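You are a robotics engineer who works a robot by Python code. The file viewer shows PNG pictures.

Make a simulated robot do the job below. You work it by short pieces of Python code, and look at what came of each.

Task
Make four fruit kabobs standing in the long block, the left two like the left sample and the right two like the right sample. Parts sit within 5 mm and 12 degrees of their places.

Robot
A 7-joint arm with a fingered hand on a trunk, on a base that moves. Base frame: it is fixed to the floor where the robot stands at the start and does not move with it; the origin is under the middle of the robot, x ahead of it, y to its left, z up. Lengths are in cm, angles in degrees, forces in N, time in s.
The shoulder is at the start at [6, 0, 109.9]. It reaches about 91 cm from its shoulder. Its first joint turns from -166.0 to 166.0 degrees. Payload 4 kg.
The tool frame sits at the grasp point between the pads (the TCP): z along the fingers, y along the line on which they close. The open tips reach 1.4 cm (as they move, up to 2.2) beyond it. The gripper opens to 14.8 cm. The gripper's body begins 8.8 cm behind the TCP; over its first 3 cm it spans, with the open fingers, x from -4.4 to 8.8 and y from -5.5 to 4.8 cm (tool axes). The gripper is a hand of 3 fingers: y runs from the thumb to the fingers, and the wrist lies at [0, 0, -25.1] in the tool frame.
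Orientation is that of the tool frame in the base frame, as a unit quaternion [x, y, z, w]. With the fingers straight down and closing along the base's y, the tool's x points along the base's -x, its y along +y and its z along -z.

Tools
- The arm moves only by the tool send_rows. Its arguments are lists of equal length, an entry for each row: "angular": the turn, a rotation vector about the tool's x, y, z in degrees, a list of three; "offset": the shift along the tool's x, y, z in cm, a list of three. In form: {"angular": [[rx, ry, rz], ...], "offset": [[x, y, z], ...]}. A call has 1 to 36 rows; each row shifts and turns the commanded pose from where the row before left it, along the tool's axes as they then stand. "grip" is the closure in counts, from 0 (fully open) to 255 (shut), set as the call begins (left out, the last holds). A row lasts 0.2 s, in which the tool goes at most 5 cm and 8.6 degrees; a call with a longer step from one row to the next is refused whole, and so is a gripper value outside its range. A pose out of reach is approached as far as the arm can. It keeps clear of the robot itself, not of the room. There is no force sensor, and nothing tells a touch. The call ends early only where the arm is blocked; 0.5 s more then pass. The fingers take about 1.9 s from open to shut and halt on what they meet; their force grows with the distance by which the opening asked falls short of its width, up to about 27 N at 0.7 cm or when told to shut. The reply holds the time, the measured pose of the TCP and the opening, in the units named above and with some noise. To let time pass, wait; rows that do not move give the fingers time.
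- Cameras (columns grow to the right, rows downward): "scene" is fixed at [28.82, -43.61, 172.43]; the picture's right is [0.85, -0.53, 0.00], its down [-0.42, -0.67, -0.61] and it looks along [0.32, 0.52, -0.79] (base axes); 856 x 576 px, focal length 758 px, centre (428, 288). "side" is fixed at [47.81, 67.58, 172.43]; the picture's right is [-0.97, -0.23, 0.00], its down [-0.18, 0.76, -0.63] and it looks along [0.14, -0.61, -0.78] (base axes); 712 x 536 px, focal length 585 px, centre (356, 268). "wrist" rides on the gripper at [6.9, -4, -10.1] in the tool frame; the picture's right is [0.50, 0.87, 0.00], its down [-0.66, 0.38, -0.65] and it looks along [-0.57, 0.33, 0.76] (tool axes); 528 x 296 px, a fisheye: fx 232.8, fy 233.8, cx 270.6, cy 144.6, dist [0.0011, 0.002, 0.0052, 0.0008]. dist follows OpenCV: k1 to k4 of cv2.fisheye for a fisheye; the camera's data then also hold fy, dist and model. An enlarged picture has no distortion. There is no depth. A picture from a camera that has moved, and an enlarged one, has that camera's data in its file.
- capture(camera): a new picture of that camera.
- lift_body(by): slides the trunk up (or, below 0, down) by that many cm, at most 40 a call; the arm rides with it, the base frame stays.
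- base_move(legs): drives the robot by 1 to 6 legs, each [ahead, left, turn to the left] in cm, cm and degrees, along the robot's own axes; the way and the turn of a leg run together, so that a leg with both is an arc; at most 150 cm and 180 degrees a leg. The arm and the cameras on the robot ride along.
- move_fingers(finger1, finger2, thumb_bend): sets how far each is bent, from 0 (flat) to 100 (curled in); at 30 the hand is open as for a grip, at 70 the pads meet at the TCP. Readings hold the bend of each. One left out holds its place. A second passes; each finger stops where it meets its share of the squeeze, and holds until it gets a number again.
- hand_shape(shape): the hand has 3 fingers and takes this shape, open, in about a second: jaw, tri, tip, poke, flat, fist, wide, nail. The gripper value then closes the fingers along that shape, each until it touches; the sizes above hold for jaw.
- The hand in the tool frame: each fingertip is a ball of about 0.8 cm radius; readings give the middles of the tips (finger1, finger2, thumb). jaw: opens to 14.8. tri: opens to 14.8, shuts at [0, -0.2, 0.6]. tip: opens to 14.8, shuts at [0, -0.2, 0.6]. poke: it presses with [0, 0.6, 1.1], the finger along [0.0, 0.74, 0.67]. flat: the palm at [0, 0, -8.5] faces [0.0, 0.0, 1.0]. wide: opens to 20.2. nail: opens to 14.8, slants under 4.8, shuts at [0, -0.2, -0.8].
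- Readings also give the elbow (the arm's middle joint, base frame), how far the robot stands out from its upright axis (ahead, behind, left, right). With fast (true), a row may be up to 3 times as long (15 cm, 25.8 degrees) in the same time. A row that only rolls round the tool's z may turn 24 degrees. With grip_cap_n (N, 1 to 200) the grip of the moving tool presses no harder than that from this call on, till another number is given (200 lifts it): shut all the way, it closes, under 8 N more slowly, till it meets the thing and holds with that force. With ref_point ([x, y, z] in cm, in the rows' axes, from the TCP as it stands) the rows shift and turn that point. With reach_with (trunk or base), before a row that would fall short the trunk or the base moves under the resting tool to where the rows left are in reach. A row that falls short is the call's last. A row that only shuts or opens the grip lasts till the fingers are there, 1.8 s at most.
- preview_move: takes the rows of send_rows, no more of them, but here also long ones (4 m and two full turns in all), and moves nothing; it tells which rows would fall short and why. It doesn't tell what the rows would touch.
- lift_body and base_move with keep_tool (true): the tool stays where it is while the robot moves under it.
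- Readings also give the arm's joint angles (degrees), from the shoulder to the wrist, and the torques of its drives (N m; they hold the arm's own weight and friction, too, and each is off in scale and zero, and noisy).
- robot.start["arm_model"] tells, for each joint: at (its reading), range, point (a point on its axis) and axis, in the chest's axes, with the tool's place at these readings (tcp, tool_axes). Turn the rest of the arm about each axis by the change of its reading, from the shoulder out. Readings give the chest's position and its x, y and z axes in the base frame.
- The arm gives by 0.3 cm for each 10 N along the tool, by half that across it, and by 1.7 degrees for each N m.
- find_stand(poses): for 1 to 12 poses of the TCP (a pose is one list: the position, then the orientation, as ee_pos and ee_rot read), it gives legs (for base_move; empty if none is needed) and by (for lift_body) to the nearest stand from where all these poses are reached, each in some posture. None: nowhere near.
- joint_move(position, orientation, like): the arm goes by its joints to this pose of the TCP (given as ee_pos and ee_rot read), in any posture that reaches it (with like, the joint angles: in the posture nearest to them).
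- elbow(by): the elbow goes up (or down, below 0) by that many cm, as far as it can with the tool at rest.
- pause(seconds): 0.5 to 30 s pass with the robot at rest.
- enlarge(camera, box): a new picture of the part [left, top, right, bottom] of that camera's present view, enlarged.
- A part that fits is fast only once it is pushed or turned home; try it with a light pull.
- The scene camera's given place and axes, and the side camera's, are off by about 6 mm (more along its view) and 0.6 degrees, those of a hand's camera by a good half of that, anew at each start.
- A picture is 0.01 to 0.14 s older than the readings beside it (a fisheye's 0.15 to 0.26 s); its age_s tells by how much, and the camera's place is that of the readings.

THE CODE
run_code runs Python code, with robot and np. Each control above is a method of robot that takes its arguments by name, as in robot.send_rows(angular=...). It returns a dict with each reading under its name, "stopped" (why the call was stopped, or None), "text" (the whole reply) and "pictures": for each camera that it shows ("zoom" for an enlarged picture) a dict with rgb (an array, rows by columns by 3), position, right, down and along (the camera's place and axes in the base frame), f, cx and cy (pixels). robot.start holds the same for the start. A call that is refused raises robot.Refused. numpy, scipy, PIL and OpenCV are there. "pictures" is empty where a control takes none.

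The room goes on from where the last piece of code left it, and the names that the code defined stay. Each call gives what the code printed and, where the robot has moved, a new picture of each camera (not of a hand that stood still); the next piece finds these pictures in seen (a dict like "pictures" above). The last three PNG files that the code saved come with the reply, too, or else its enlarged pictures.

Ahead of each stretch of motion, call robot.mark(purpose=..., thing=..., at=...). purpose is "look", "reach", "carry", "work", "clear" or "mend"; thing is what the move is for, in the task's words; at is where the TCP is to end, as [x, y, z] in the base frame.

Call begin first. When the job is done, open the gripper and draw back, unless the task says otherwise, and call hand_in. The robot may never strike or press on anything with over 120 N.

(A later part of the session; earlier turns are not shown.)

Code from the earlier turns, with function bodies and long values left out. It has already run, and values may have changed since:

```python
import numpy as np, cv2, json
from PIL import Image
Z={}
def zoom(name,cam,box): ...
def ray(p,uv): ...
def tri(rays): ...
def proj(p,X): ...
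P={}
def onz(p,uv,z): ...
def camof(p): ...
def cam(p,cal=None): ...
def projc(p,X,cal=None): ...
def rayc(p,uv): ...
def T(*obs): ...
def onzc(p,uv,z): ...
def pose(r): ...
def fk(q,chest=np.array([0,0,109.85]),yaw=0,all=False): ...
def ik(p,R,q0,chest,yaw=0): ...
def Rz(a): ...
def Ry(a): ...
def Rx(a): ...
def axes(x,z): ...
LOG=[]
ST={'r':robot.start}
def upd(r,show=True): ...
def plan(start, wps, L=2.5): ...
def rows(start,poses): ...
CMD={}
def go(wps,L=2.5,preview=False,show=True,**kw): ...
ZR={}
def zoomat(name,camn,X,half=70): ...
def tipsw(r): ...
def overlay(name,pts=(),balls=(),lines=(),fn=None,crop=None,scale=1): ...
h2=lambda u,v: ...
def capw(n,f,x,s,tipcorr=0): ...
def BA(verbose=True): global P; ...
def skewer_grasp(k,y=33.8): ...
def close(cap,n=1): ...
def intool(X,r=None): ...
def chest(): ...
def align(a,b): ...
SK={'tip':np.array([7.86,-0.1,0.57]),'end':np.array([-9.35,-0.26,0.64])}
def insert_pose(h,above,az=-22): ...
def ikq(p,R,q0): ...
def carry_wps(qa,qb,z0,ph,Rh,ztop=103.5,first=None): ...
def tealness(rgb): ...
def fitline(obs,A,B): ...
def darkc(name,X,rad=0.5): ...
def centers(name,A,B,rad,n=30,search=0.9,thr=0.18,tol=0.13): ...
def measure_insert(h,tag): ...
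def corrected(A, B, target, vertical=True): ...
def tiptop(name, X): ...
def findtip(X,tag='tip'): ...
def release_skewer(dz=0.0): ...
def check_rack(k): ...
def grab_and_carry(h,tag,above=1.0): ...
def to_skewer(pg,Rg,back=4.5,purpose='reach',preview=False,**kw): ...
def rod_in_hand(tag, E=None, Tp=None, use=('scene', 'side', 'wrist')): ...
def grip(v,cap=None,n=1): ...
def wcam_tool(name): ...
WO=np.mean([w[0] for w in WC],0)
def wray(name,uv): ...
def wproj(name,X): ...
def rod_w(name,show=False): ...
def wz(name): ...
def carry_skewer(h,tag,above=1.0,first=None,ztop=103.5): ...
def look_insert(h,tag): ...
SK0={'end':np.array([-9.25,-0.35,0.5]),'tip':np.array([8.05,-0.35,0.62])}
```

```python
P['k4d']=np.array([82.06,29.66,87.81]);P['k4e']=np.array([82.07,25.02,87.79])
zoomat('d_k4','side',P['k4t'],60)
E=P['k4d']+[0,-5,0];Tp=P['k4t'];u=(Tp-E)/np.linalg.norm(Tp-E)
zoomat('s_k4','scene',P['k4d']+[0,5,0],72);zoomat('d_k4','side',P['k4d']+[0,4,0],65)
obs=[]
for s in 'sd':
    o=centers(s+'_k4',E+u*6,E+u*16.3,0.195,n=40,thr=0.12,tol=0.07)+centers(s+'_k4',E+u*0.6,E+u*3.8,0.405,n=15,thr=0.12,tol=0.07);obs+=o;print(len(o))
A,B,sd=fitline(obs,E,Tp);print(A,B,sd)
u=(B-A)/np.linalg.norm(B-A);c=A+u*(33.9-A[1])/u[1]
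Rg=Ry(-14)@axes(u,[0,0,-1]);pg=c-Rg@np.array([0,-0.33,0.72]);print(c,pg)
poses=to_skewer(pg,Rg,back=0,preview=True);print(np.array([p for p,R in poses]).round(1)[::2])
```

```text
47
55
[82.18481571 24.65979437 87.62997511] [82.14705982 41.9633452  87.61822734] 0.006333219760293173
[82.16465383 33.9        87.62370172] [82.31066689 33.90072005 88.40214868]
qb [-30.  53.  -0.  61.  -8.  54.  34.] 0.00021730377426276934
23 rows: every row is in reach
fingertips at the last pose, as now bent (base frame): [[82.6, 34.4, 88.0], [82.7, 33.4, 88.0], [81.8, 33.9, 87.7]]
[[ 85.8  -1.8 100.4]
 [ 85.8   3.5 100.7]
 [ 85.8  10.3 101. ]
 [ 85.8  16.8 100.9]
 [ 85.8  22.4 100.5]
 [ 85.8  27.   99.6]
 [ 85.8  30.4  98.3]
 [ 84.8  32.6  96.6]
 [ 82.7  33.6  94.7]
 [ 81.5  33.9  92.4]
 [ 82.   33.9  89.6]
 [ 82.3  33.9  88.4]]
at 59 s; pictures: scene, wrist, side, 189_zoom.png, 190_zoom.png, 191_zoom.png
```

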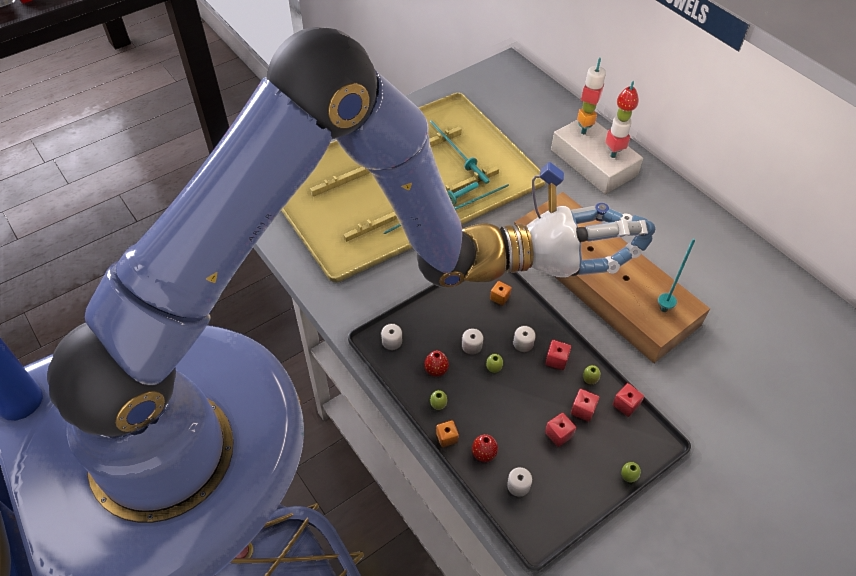

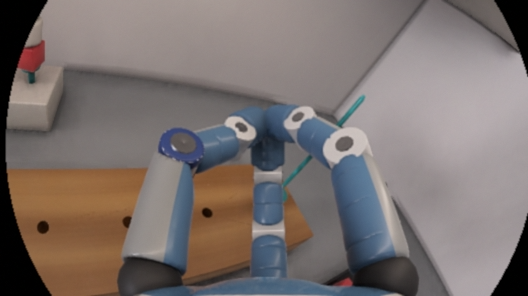

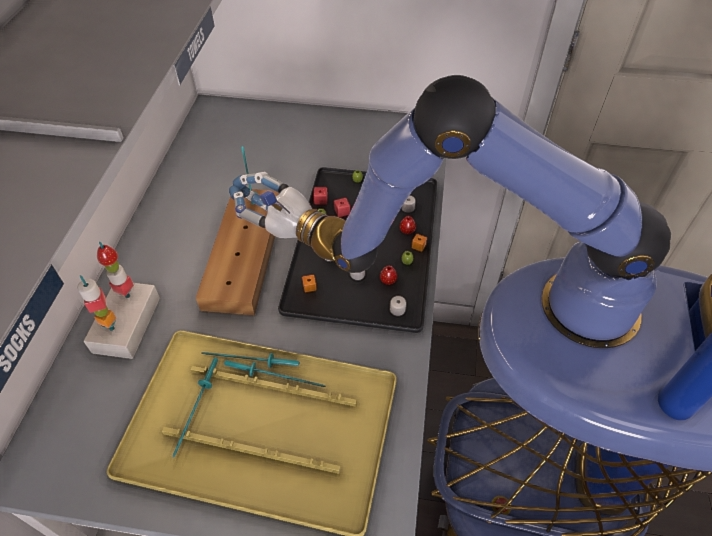

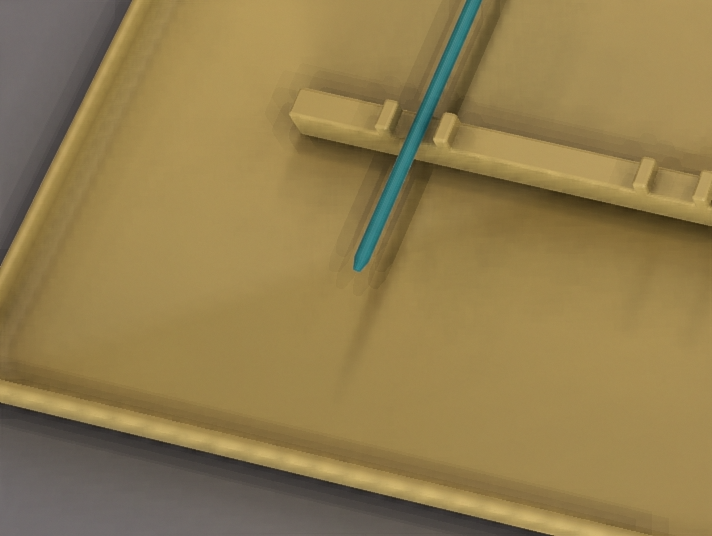

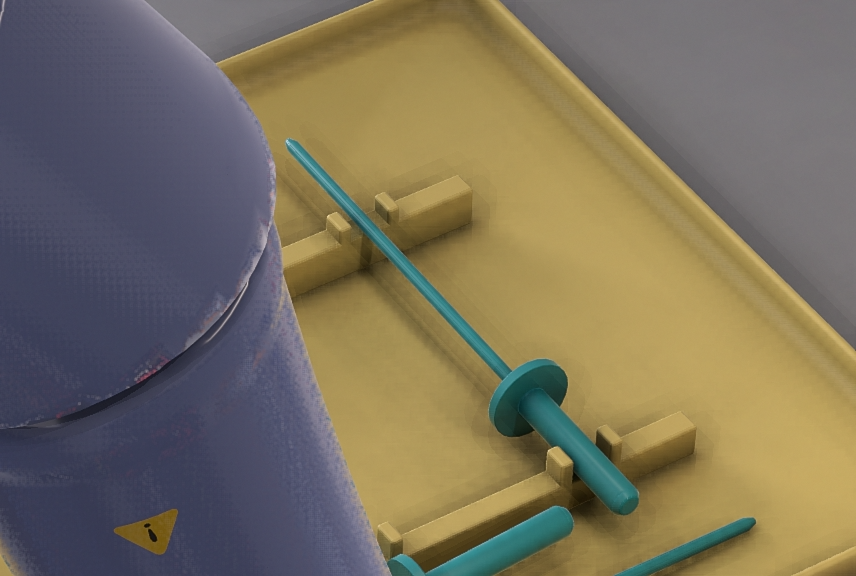

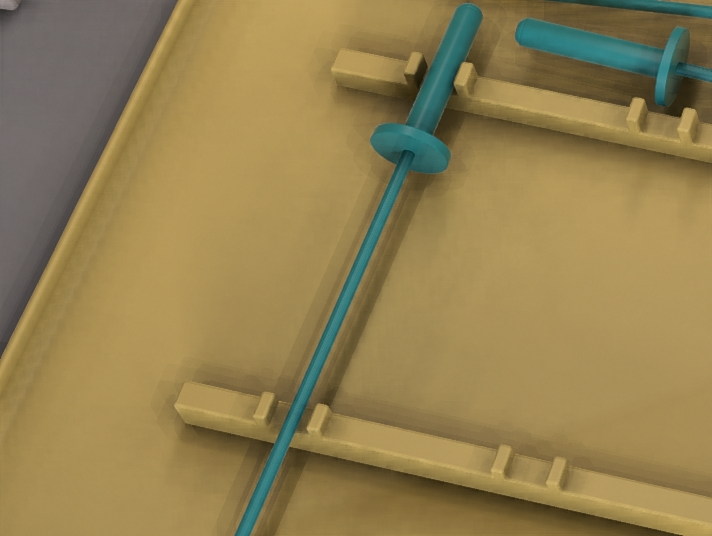

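```python
c=np.array([82.05,33.9,87.81]);Rg=Ry(-14)@axes([-0.005,1,0],[0,0,-1]);pg=c-Rg@np.array([0,-0.33,0.70])
r=to_skewer(pg,Rg,back=0,grip=212,grip_cap_n=5)
def rod_w(name,dirn=None,L=12.3,verbose=True):
    p=Z[name];t1,t2=tealness(p['rgb']);m=((t1>0.14)&(t2<0.06)).astype(np.uint8)
    m=cv2.morphologyEx(m,cv2.MORPH_OPEN,np.ones((3,3),np.uint8))
    n,lab,st,ce=cv2.connectedComponentsWithStats(m)
    a,b=wproj(name,[-4.3,-0.3,0.55]),wproj(name,[8,-0.3,0.55]);u=(b-a)/np.linalg.norm(b-a)
    ys,xs=np.nonzero(lab);c=wproj(name,[6.5,-0.3,0.55]);i=np.argmin((xs-c[0])**2+(ys-c[1])**2)
    ys2,xs2=np.nonzero(lab==lab[ys[i],xs[i]]);pt=np.stack([xs2,ys2],1).astype(float);s=pt@u;k=p['f']/11.3
    tipc=pt[s>s.max()-0.1*k].mean(0)
    big=cv2.morphologyEx(m,cv2.MORPH_OPEN,cv2.getStructuringElement(cv2.MORPH_ELLIPSE,(31,31)))
    n,lab,st,ce=cv2.connectedComponentsWithStats(big);j=1+np.argmin(np.linalg.norm(ce[1:]-a,axis=1));dc=ce[j]
    d1,d2=wray(name,tipc),wray(name,dc);dirn=np.array([1.,0,0]) if dirn is None else dirn
    d1=d1/d1[2];d2=d2/d2[2];dz=L*dirn[2]
    f=lambda h:np.linalg.norm((h+dz)*d1-h*d2)-L
    from scipy.optimize import brentq
    h=brentq(f,6,16);Xt=WO+(h+dz)*d1;Xd=WO+h*d2;mid=Xd+(Xt-Xd)*(-Xd[0])/(Xt[0]-Xd[0])
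    if verbose: print(name,'px',tipc.round(1),dc.round(1),st[j,4],'tip',Xt.round(2),'disc',Xd.round(2),'at tips y,z',mid[1:].round(2),'w',ZR[name]['gripper_width'])
    return Xt,Xd,mid
for n in ['w_3b','w_4','w_i1','w_k','w_g','w_k3','w_k3b','w_m2','w_m3','w_m4','w_m5','w_l1']: rod_w(n)
rod_w(wz('w_n1'))
```

```text
qb [-30.  53.  -0.  61.  -8.  54.  34.] 0.00021359723519035693
t 63.6 stopped None pos [82.27, 33.97, 88.68] rot [0.702, 0.702, 0.085, 0.085] w 2.44 bend [63.0, 63.0, 64.0] 
 tips [[1.83, 0.93, 0.61], [-1.84, 0.98, 0.65], [-0.01, -2.04, 0.53]] q [-29.4, 58.6, -0.1, 58.2, -8.4, 51.3, 33.9] elbow [49.4, 18.89, 124.2] chest [16.87, 3.9, 109.94]
 rows 23 err [0.07 0.07 0.11] [ 0.07  0.19 -0.28]
w_3b px [372.7  44.9] [134.1 412.7] 2770 tip [ 8.06 -0.53  0.57] disc [-4.24 -0.37  0.57] at tips y,z [-0.43  0.57] w 0.41
w_4 px [385.6  55.4] [134.  414.4] 2724 tip [ 8.06 -0.2   0.5 ] disc [-4.24 -0.36  0.5 ] at tips y,z [-0.31  0.5 ] w 0.41
w_i1 px [358.9  53.2] [130.7 379.7] 2315 tip [ 8.06 -0.22  0.5 ] disc [-4.24 -0.38  0.5 ] at tips y,z [-0.32  0.5 ] w 0.41
w_k px [381.4  47.4] [135.  412.3] 2792 tip [ 8.12 -0.35  0.55] disc [-4.18 -0.36  0.55] at tips y,z [-0.35  0.55] w 2.64
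w_g px [359.8  49.6] [130.4 379.4] 2296 tip [ 8.12 -0.27  0.46] disc [-4.18 -0.41  0.46] at tips y,z [-0.36  0.46] w 0.44
w_k3 px [355.1  48.3] [130.9 378.1] 2321 tip [ 8.09 -0.34  0.55] disc [-4.21 -0.39  0.55] at tips y,z [-0.37  0.55] w 2.59
w_k3b px [351.9  58.7] [134.4 382.5] 2233 tip [ 7.92 -0.26  0.56] disc [-4.38 -0.16  0.56] at tips y,z [-0.2   0.56] w 0.77
w_m2 px [348.4  44.9] [134.1 376.4] 2265 tip [ 8.08 -0.46  0.71] disc [-4.22 -0.27  0.71] at tips y,z [-0.33  0.71] w 2.03
w_m3 px [351.   48.3] [135. 379.] 2241 tip [ 8.05 -0.4   0.62] disc [-4.24 -0.2   0.62] at tips y,z [-0.27  0.62] w 0.16
w_m4 px [360.   57.3] [132.4 382.1] 2248 tip [ 8.02 -0.16  0.45] disc [-4.28 -0.28  0.45] at tips y,z [-0.24  0.45] w 0.02
w_m5 px [359.9  56.7] [132.9 382.3] 2263 tip [ 8.02 -0.17  0.45] disc [-4.28 -0.26  0.45] at tips y,z [-0.23  0.45] w 0.03
w_l1 px [355.1  52.3] [133.5 383.2] 2335 tip [ 8.03 -0.34  0.41] disc [-4.27 -0.23  0.41] at tips y,z [-0.27  0.41] w 0.03
w_n1 px [350.3  47.5] [132.3 373.9] 2209 tip [ 8.07 -0.36  0.81] disc [-4.23 -0.35  0.81] at tips y,z [-0.36  0.81] w 2.44
at 64 s; pictures: scene, wrist, side, 195_zoom.png
```

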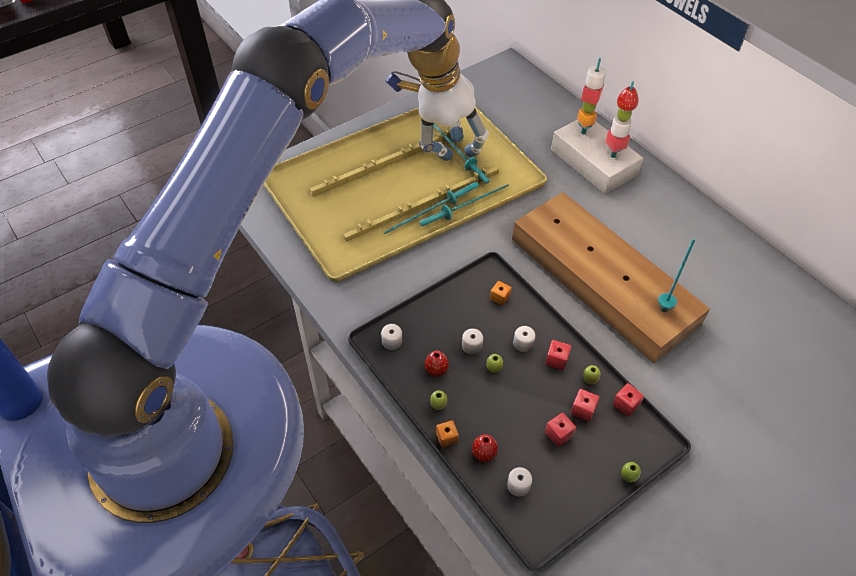

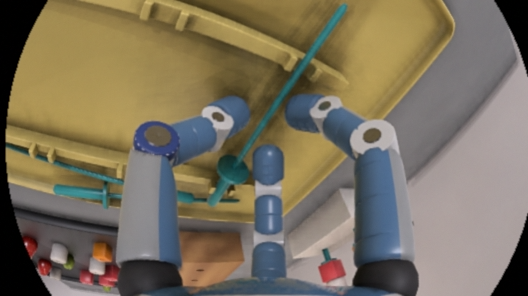

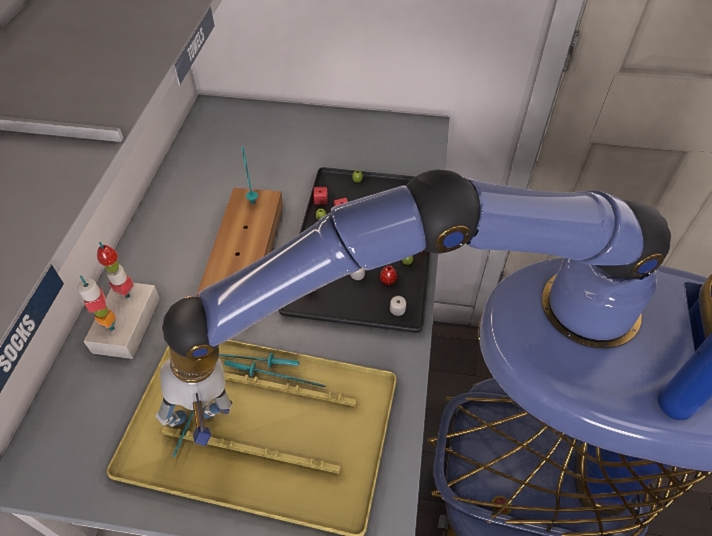

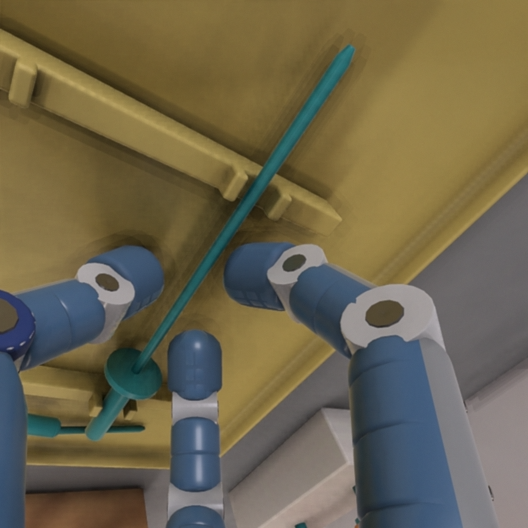

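```python
robot.mark(purpose='reach',thing='skewer',at=pg.tolist())
r=grip(255,5);rod_w(wz('w_n2'))
r=upd(robot.pause(seconds=1.0));rod_w(wz('w_n3'))
Image.fromarray(np.hstack([Z[n]['rgb'][230:390,110:290] for n in ('w_n2','w_n3','w_i1')])).resize((1620,480),Image.BICUBIC).save('a.png')
p,R=pose(r);zoomat('s_l','scene',p,72);Image.fromarray(Z['s_l']['rgb']).save('b.png')
```

```text
t 64.9 stopped None pos [82.25, 33.96, 88.7] rot [0.702, 0.702, 0.086, 0.085] w 0.38 bend [69.0, 69.0, 68.0] 
 tips [[0.93, 0.61, 0.56], [-0.67, 0.51, 0.69], [-0.02, -1.31, 0.69]] q [-29.4, 58.5, -0.1, 58.4, -8.4, 51.2, 33.9] elbow [49.4, 18.89, 124.2] chest [16.87, 3.9, 109.94]
w_n2 px [348.4  46.4] [134.2 377.8] 2206 tip [ 8.05 -0.46  0.67] disc [-4.24 -0.24  0.67] at tips y,z [-0.32  0.67] w 0.38
t 65.9 stopped None pos [82.25, 33.96, 88.69] rot [0.702, 0.702, 0.086, 0.085] w 0.39 bend [70.0, 70.0, 68.0] 
 tips [[0.69, 0.4, 0.51], [-0.65, 0.4, 0.64], [0.12, -1.16, 0.52]] q [-29.4, 58.5, -0.1, 58.4, -8.4, 51.2, 33.9] elbow [49.4, 18.89, 124.2] chest [16.87, 3.9, 109.94]
w_n3 px [356.   51.5] [130.9 378.7] 2221 tip [ 8.06 -0.28  0.56] disc [-4.24 -0.37  0.56] at tips y,z [-0.34  0.56] w 0.39
at 66 s; pictures: scene, wrist, side, a.png, b.png
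```

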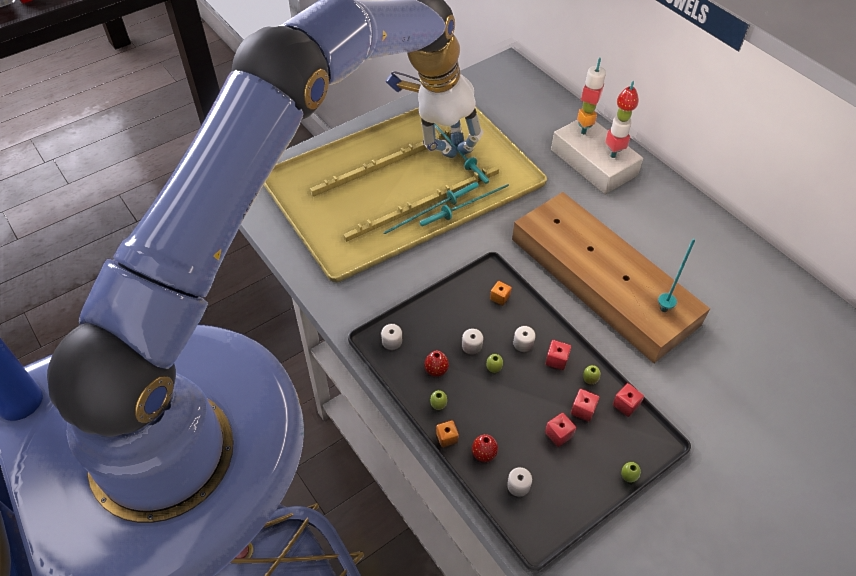

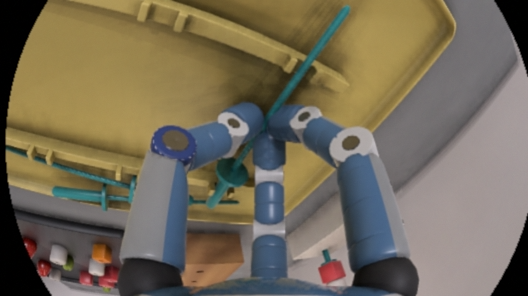

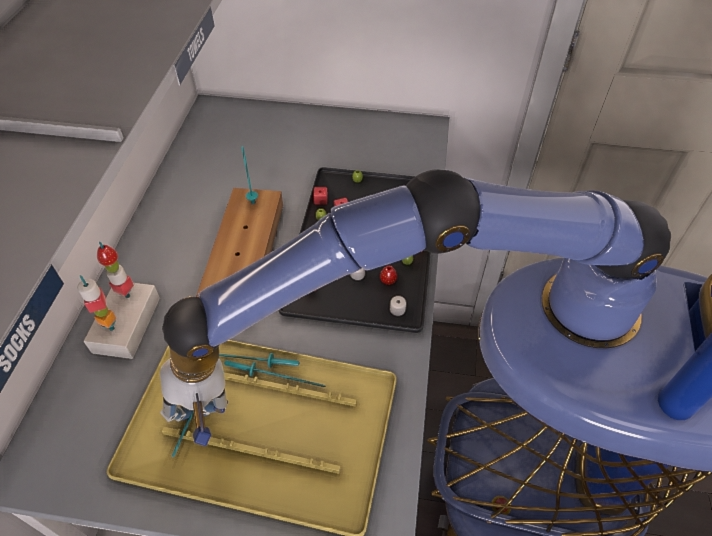

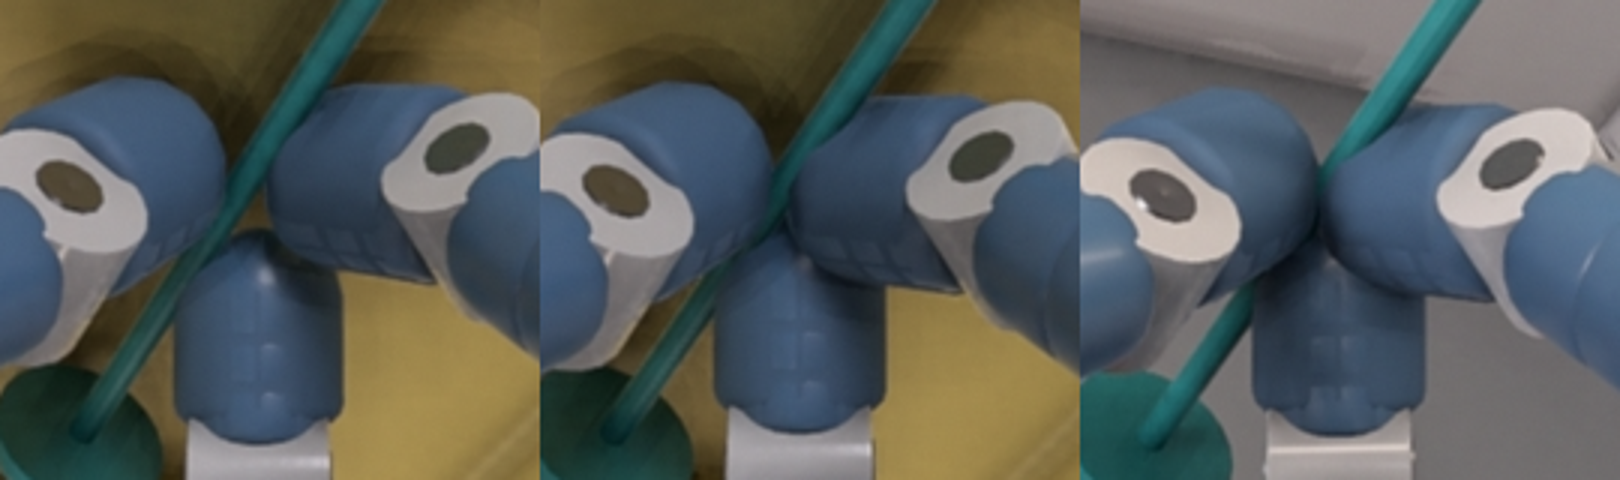

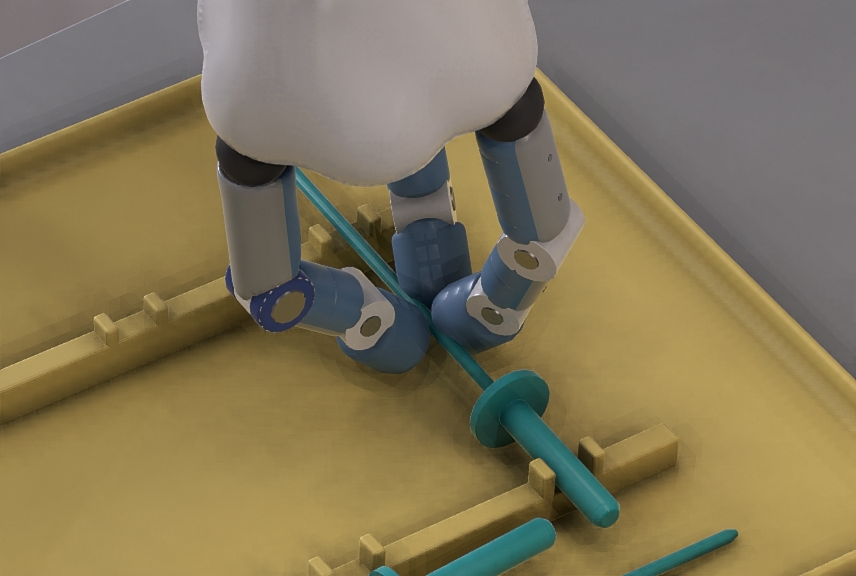

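```python
pc,Rc=CMD['pose']
robot.mark(purpose='carry',thing='skewer',at=(pc+[0,0,1.5]).tolist())
r=go([(pc+[0,0,1.5],Rc,0.8)],L=1.5);rod_w(wz('w_n4'))
r=upd(robot.pause(seconds=1.5),False);rod_w(wz('w_n5'))
r=upd(robot.pause(seconds=1.5));rod_w(wz('w_n6'))
```

```text
t 67.0 stopped None pos [82.05, 33.83, 90.08] rot [0.702, 0.702, 0.086, 0.085] w 0.39 bend [70.0, 70.0, 68.0] 
 tips [[0.69, 0.4, 0.51], [-0.65, 0.4, 0.64], [0.12, -1.16, 0.52]] q [-29.3, 57.3, -0.1, 58.2, -8.3, 52.5, 33.6] elbow [49.01, 18.81, 125.17] chest [16.87, 3.9, 109.94]
 rows 4 err [-0.15 -0.07  0.01] [ 0.15  0.11 -0.27]
w_n4 px [359.2  53.8] [131.  376.9] 2136 tip [ 8.07 -0.16  0.64] disc [-4.23 -0.39  0.64] at tips y,z [-0.31  0.64] w 0.39
w_n5 px [356.7  54.7] [130.3 379.7] 2233 tip [ 8.02 -0.23  0.53] disc [-4.28 -0.38  0.53] at tips y,z [-0.33  0.53] w 0.47
t 70.0 stopped None pos [82.06, 33.84, 90.07] rot [0.702, 0.702, 0.086, 0.085] w 0.41 bend [70.0, 70.0, 68.0] 
 tips [[0.55, 0.49, 0.43], [-0.56, 0.52, 0.56], [-0.05, -1.17, 0.58]] q [-29.3, 57.3, -0.1, 58.2, -8.3, 52.5, 33.6] elbow [49.01, 18.81, 125.17] chest [16.87, 3.9, 109.94]
w_n6 px [359.   56.3] [130.8 379. ] 2186 tip [ 8.03 -0.15  0.57] disc [-4.27 -0.37  0.57] at tips y,z [-0.29  0.57] w 0.41
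at 70 s; pictures: scene, wrist, side, 204_zoom.png, 206_zoom.png, 208_zoom.png
```

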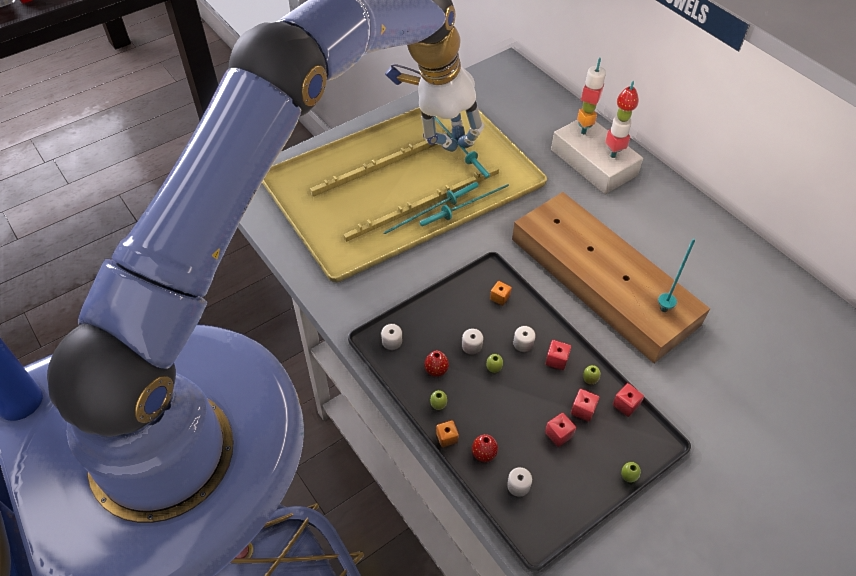

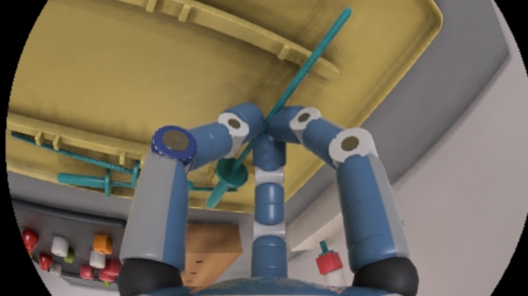

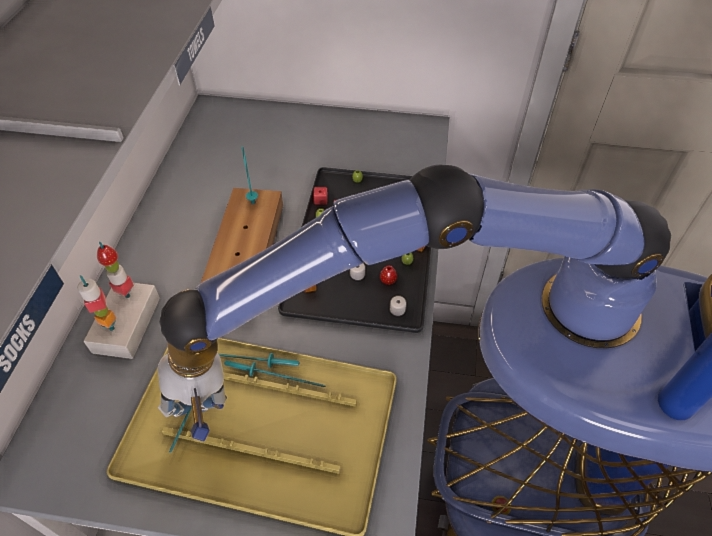

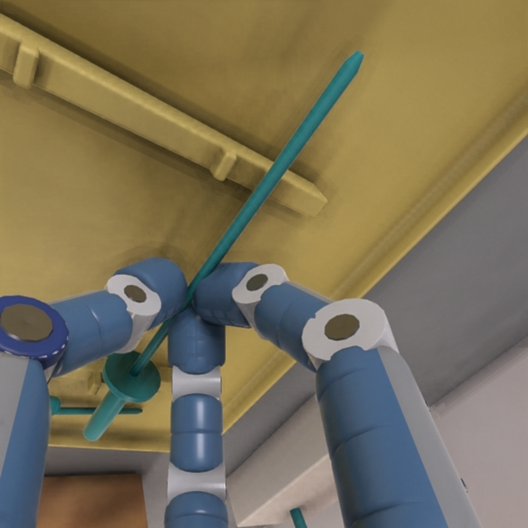

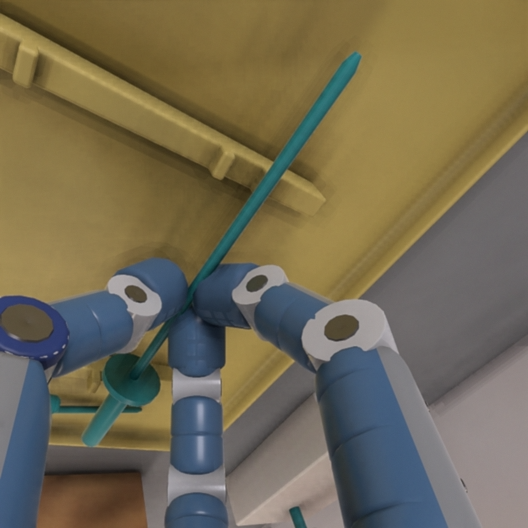

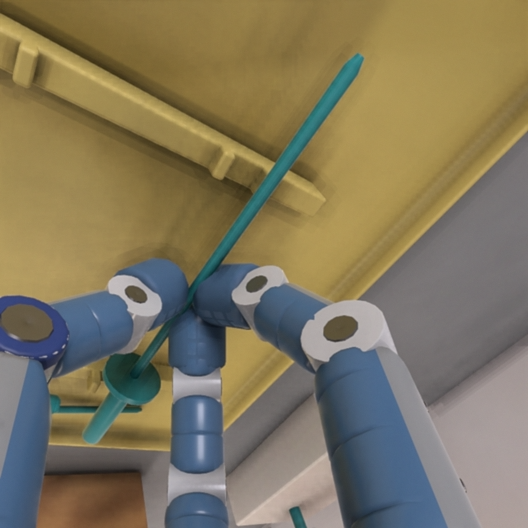

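```python
def carry_wps(qa,qb,z0,ph,Rh,ztop=103.5,first=None):
    wps=[] if first is None else list(first)
    p0_=fk(qa,chest())[0]
    for s in np.linspace(0,1,9)[1:-1]:
        p,R=fk(qa+(qb-qa)*s,chest());lin=p0_+(ph-p0_)*s
        p[0]=min(p[0],lin[0]+4*np.sin(np.pi*s))
        p[2]=z0+(ztop-z0)*np.sin(min(1,s/0.55)*np.pi/2)
        wps.append((p,R,4.5,7.5))
    wps.append((ph,Rh,3,6))
    return wps
def carry_skewer(h,tag,above=1.0,ztop=102.5,up=2.5):
    SK.update({k:v.copy() for k,v in SK0.items()})
    pc,Rc=CMD['pose'];p2=pc+[0,0,up]
    qa,_=ikq(p2,Rc,np.array(ST['r']['joint angles']))
    ph,Rh=insert_pose(P[h],above)
    qb,e=ikq(ph,Rh,np.array([0,45,0,120,0,-75,90.]))
    wps=carry_wps(qa,qb,p2[2],ph,Rh,first=[(p2,Rc,1.5)],ztop=ztop)
    wps=[(w[0],w[1],min(w[2],3.8),6.5) for w in wps]
    poses=plan(CMD['pose'],wps,3);print('handle end z',np.array([(p+R@SK['end'])[2] for p,R in poses]).round(1),'max x',max(p[0] for p,R in poses).round(1))
    robot.mark(purpose='carry',thing='skewer',at=ph.tolist())
    r=go(wps,L=3);rod_w(wz('w_'+tag))
    return look_insert(h,tag)
SK0={'end':np.array([-9.25,-0.55,0.55]),'tip':np.array([8.05,-0.25,0.58])}
A,B=carry_skewer('h3','j3')
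```

```text
handle end z [89.7 90.4 91.3 92.4 93.1 93.7 94.3 94.7 95.  95.2 95.3 95.4 95.2 95.
 94.7 94.3 94.  93.8 93.6 93.3 92.9 92.3 91.6 91.2 91.1] max x 88.0
t 75.4 stopped None pos [85.68, -2.57, 100.21] rot [0.695, -0.129, 0.693, 0.144] w 0.41 bend [70.0, 70.0, 68.0] 
 tips [[0.55, 0.49, 0.43], [-0.56, 0.52, 0.56], [-0.05, -1.17, 0.58]] q [-11.3, 47.2, -8.5, 116.7, 29.0, -72.7, 86.5] elbow [49.6, 9.06, 130.41] chest [16.86, 3.88, 109.95]
 rows 25 err [-0.07  0.05 -0.12] [-0.2   0.11 -0.25]
w_j3 px [358.7  55.7] [130.4 378. ] 2232 tip [ 8.04 -0.16  0.6 ] disc [-4.26 -0.39  0.6 ] at tips y,z [-0.31  0.6 ] w 0.41
scene 15 24 widths [0.79 0.37]
  hole [414.5 354.1] 1.76 [  9.4 -15. ]
side 0 23 widths [0.   0.37]
  hole [371.2 331.6] 1.04 [-0.3 -0.6]
end [86.46 -2.68 90.95] tip [ 86.35  -2.52 108.25] sd 0.006 tilt [-0.36  0.53] in tool [-9.25 -0.39  0.75] [ 8.05 -0.12  0.61]
hole (array([86.51137788, -2.38105002, 90.32787672]), [np.float64(0.17617327775918584), np.float64(0.17617327775916322)])
tip [ 86.35  -2.54 108.19] [0.01 0.01]
offset of end from hole [ 0.04 -0.22  0.81]
at 75 s; pictures: scene, wrist, side, s.png, d.png
```

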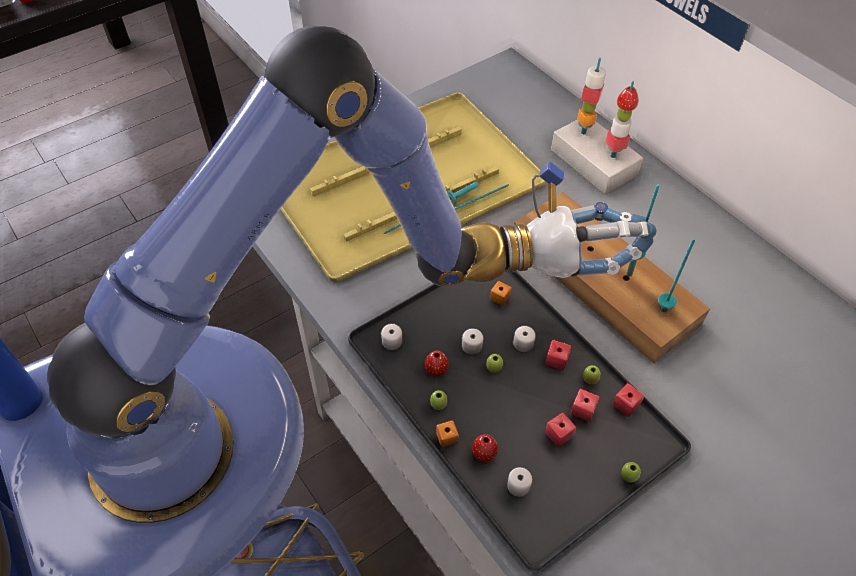

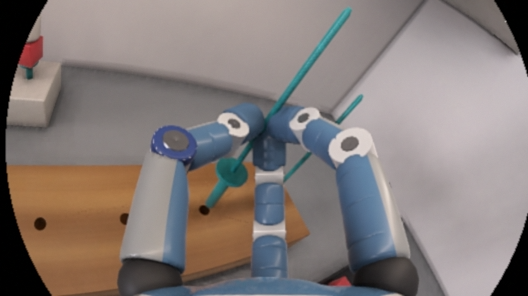

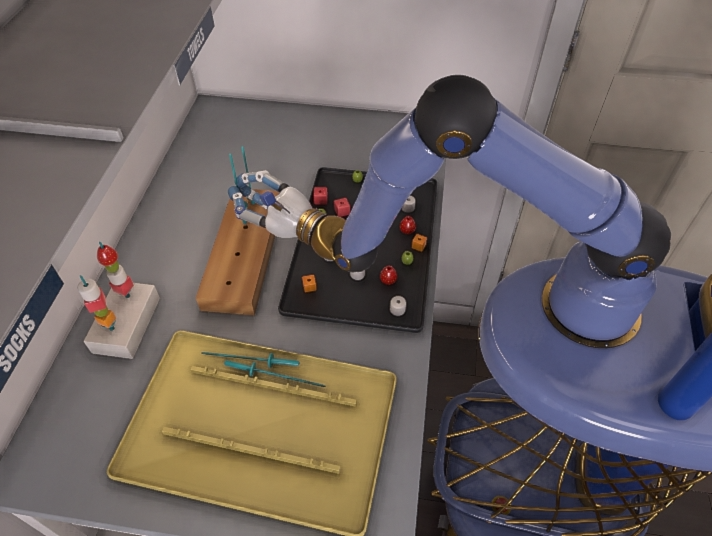

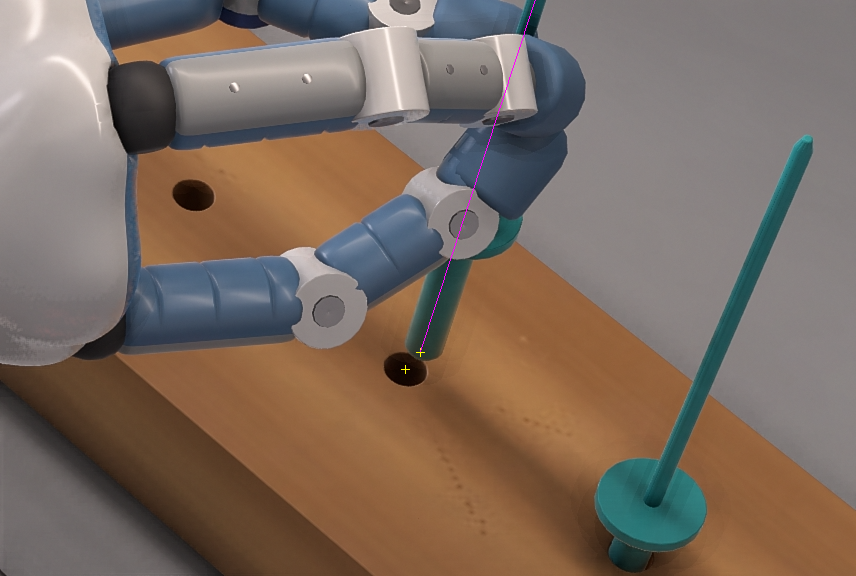

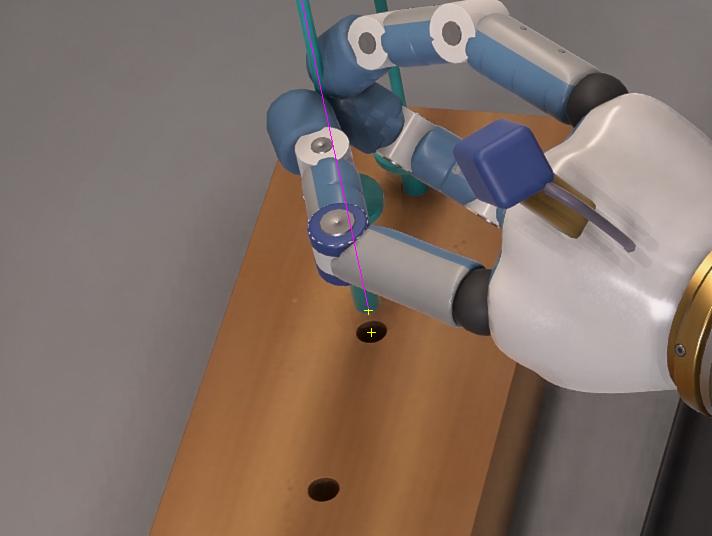

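```python
A=A+[0.05,-0.02,0]
SK['tip']=intool(B);SK['end']=intool(A)
p1,R1=corrected(A,B,P['h3']+[0,0,0.25])
robot.mark(purpose='carry',thing='skewer',at=p1.tolist())
r=go([(p1,R1,0.5)],L=1.2)
A,B=look_insert('h3','j4')
for s_,c in(('s',(340,290,480,410)),('d',(320,250,420,360))): overlay(f'{s_}_j4a',pts=[P['h3']],lines=[[A,B]],fn=f'{s_}.png',crop=c,scale=5)
```

```text
t 76.2 stopped None pos [85.6, -2.5, 99.67] rot [0.697, -0.132, 0.691, 0.138] w 0.41 bend [70.0, 70.0, 68.0] 
 tips [[0.55, 0.49, 0.43], [-0.56, 0.52, 0.56], [-0.05, -1.17, 0.58]] q [-11.3, 47.8, -8.1, 116.6, 29.3, -72.8, 86.9] elbow [49.69, 8.63, 129.72] chest [16.87, 3.89, 109.95]
 rows 3 err [-0.15 -0.03 -0.11] [-0.02 -0.24 -0.02]
scene 11 24 widths [0.78 0.37]
  hole [417.9 336.2] 1.59 [  6.9 -15.1]
side 0 23 widths [0.   0.36]
  hole [359.9 311.1] 1.53 [-5.6 -9.4]
end [86.41 -2.38 90.35] tip [ 86.35  -2.43 107.65] sd 0.006 tilt [-0.21 -0.14] in tool [-9.31 -0.51  0.77] [ 7.99 -0.27  0.62]
hole (array([86.52864471, -2.43264408, 90.53229395]), [np.float64(0.00023734212378631465), np.float64(0.00023734212374718083)])
tip [ 86.35  -2.44 107.69] [0.01 0.01]
offset of end from hole [-0.    0.08  0.31]
at 76 s; pictures: scene, wrist, side, s.png, d.png
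```

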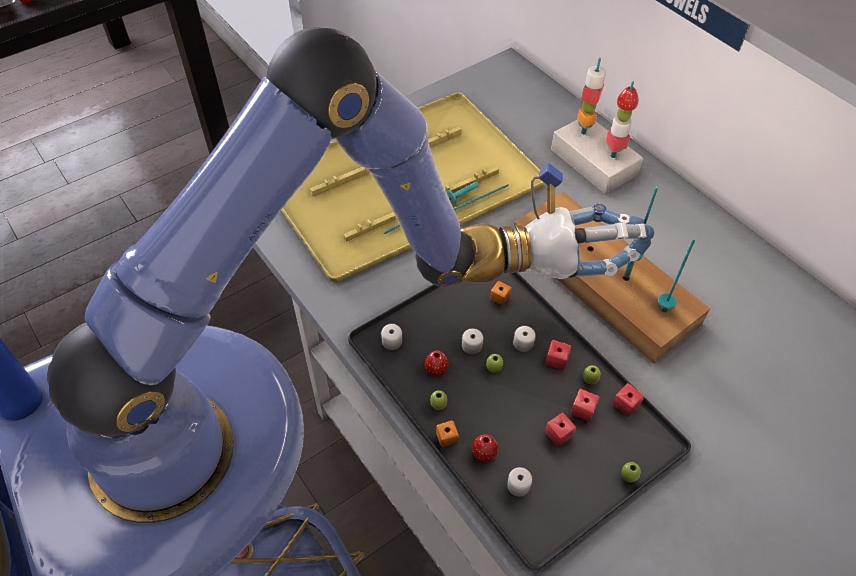

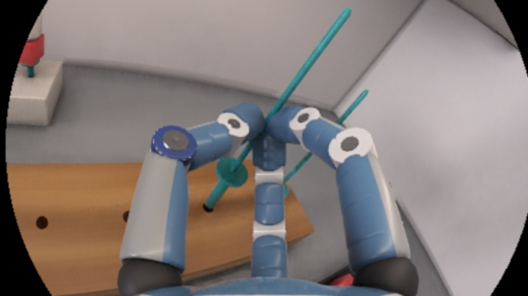

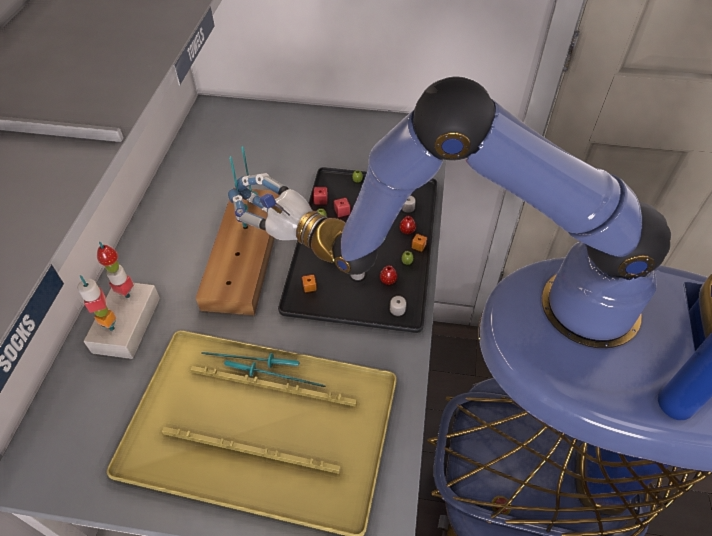

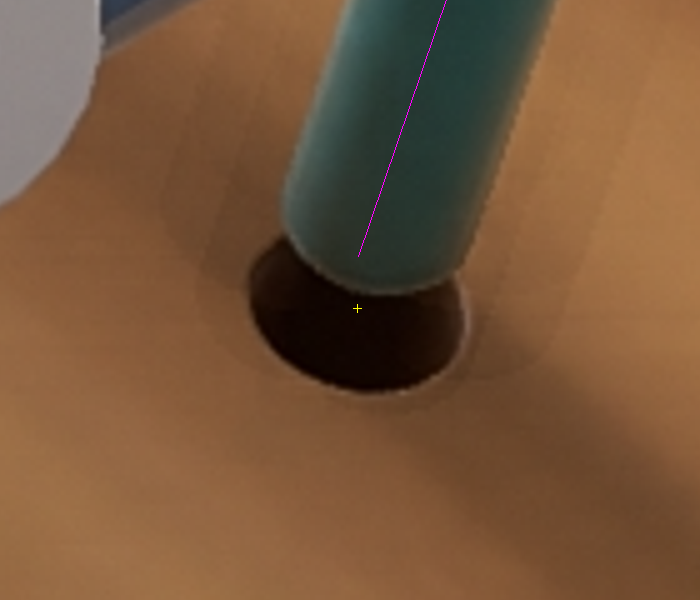

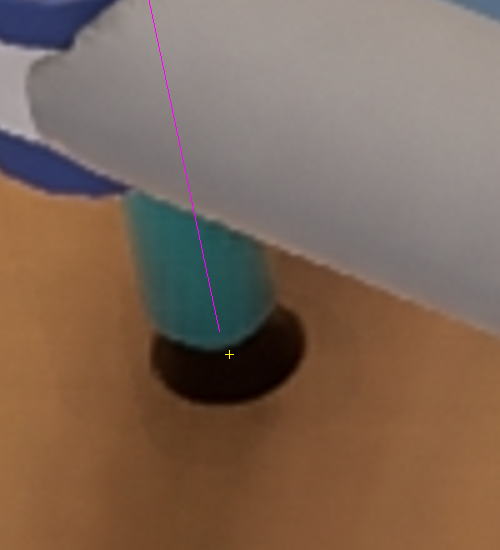

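```python
def insert_down(h,A,B):
    pc,Rc=CMD['pose'];d=P[h]-A;d[2]=0
    p2=pc+d+[0,0,-0.45];p3=pc+d+[0,0,104.29-B[2]-0.08]
    robot.mark(purpose='carry',thing='skewer',at=p3.tolist())
    r=go([(p2,Rc,0.35),(p3,Rc,0.6)],L=1.5)
    t,e=findtip(P[h]+[0,0,14.25]);print('tip',t.round(2),np.round(e,2),'hole',P[h].round(2),r['joint torques']);rod_w(wz('w_in'))
    return t
t=insert_down('h3',A+[0.02,0,0],B)
if abs(t[2]-104.29)<0.15:
    r=release_skewer();print(findtip(P['h3']+[0,0,14.25]))
```

```text
t 78.1 stopped None pos [85.62, -2.6, 96.39] rot [0.697, -0.132, 0.691, 0.14] w 0.41 bend [70.0, 70.0, 68.0] 
 tips [[0.55, 0.49, 0.43], [-0.56, 0.52, 0.56], [-0.05, -1.17, 0.58]] q [-11.7, 53.5, -8.5, 114.3, 29.6, -75.5, 89.3] elbow [51.8, 9.37, 127.42] chest [16.85, 3.89, 109.94]
 rows 8 err [-0.11 -0.04  0.09] [-0.18 -0.21 -0.18]
tip [ 86.36  -2.49 104.29] [0.01 0.01] hole [86.42 -2.47 90.08] [0.15, -13.91, -1.31, -2.36, 0.08, -0.45, -0.01]
w_in px [358.7  55.7] [130.3 378.3] 2212 tip [ 8.04 -0.16  0.59] disc [-4.26 -0.39  0.59] at tips y,z [-0.31  0.59] w 0.41
t 79.5 stopped None pos [85.56, -2.55, 96.21] rot [0.696, -0.134, 0.691, 0.14] w 2.55 bend [63.0, 63.0, 63.0] 
 tips [[1.81, 1.11, 0.65], [-1.83, 1.06, 0.64], [-0.1, -2.05, 0.63]] q [-11.7, 53.5, -8.5, 114.4, 29.6, -75.5, 89.3] elbow [51.8, 9.37, 127.42] chest [16.87, 3.89, 109.93]
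(array([ 86.38836242,  -2.47562465, 104.29392   ]), [np.float64(0.012908814406791385), np.float64(0.01290881440678837)])
at 80 s; pictures: scene, wrist, side, 230_zoom.png, 232_zoom.png, 233_zoom.png
```

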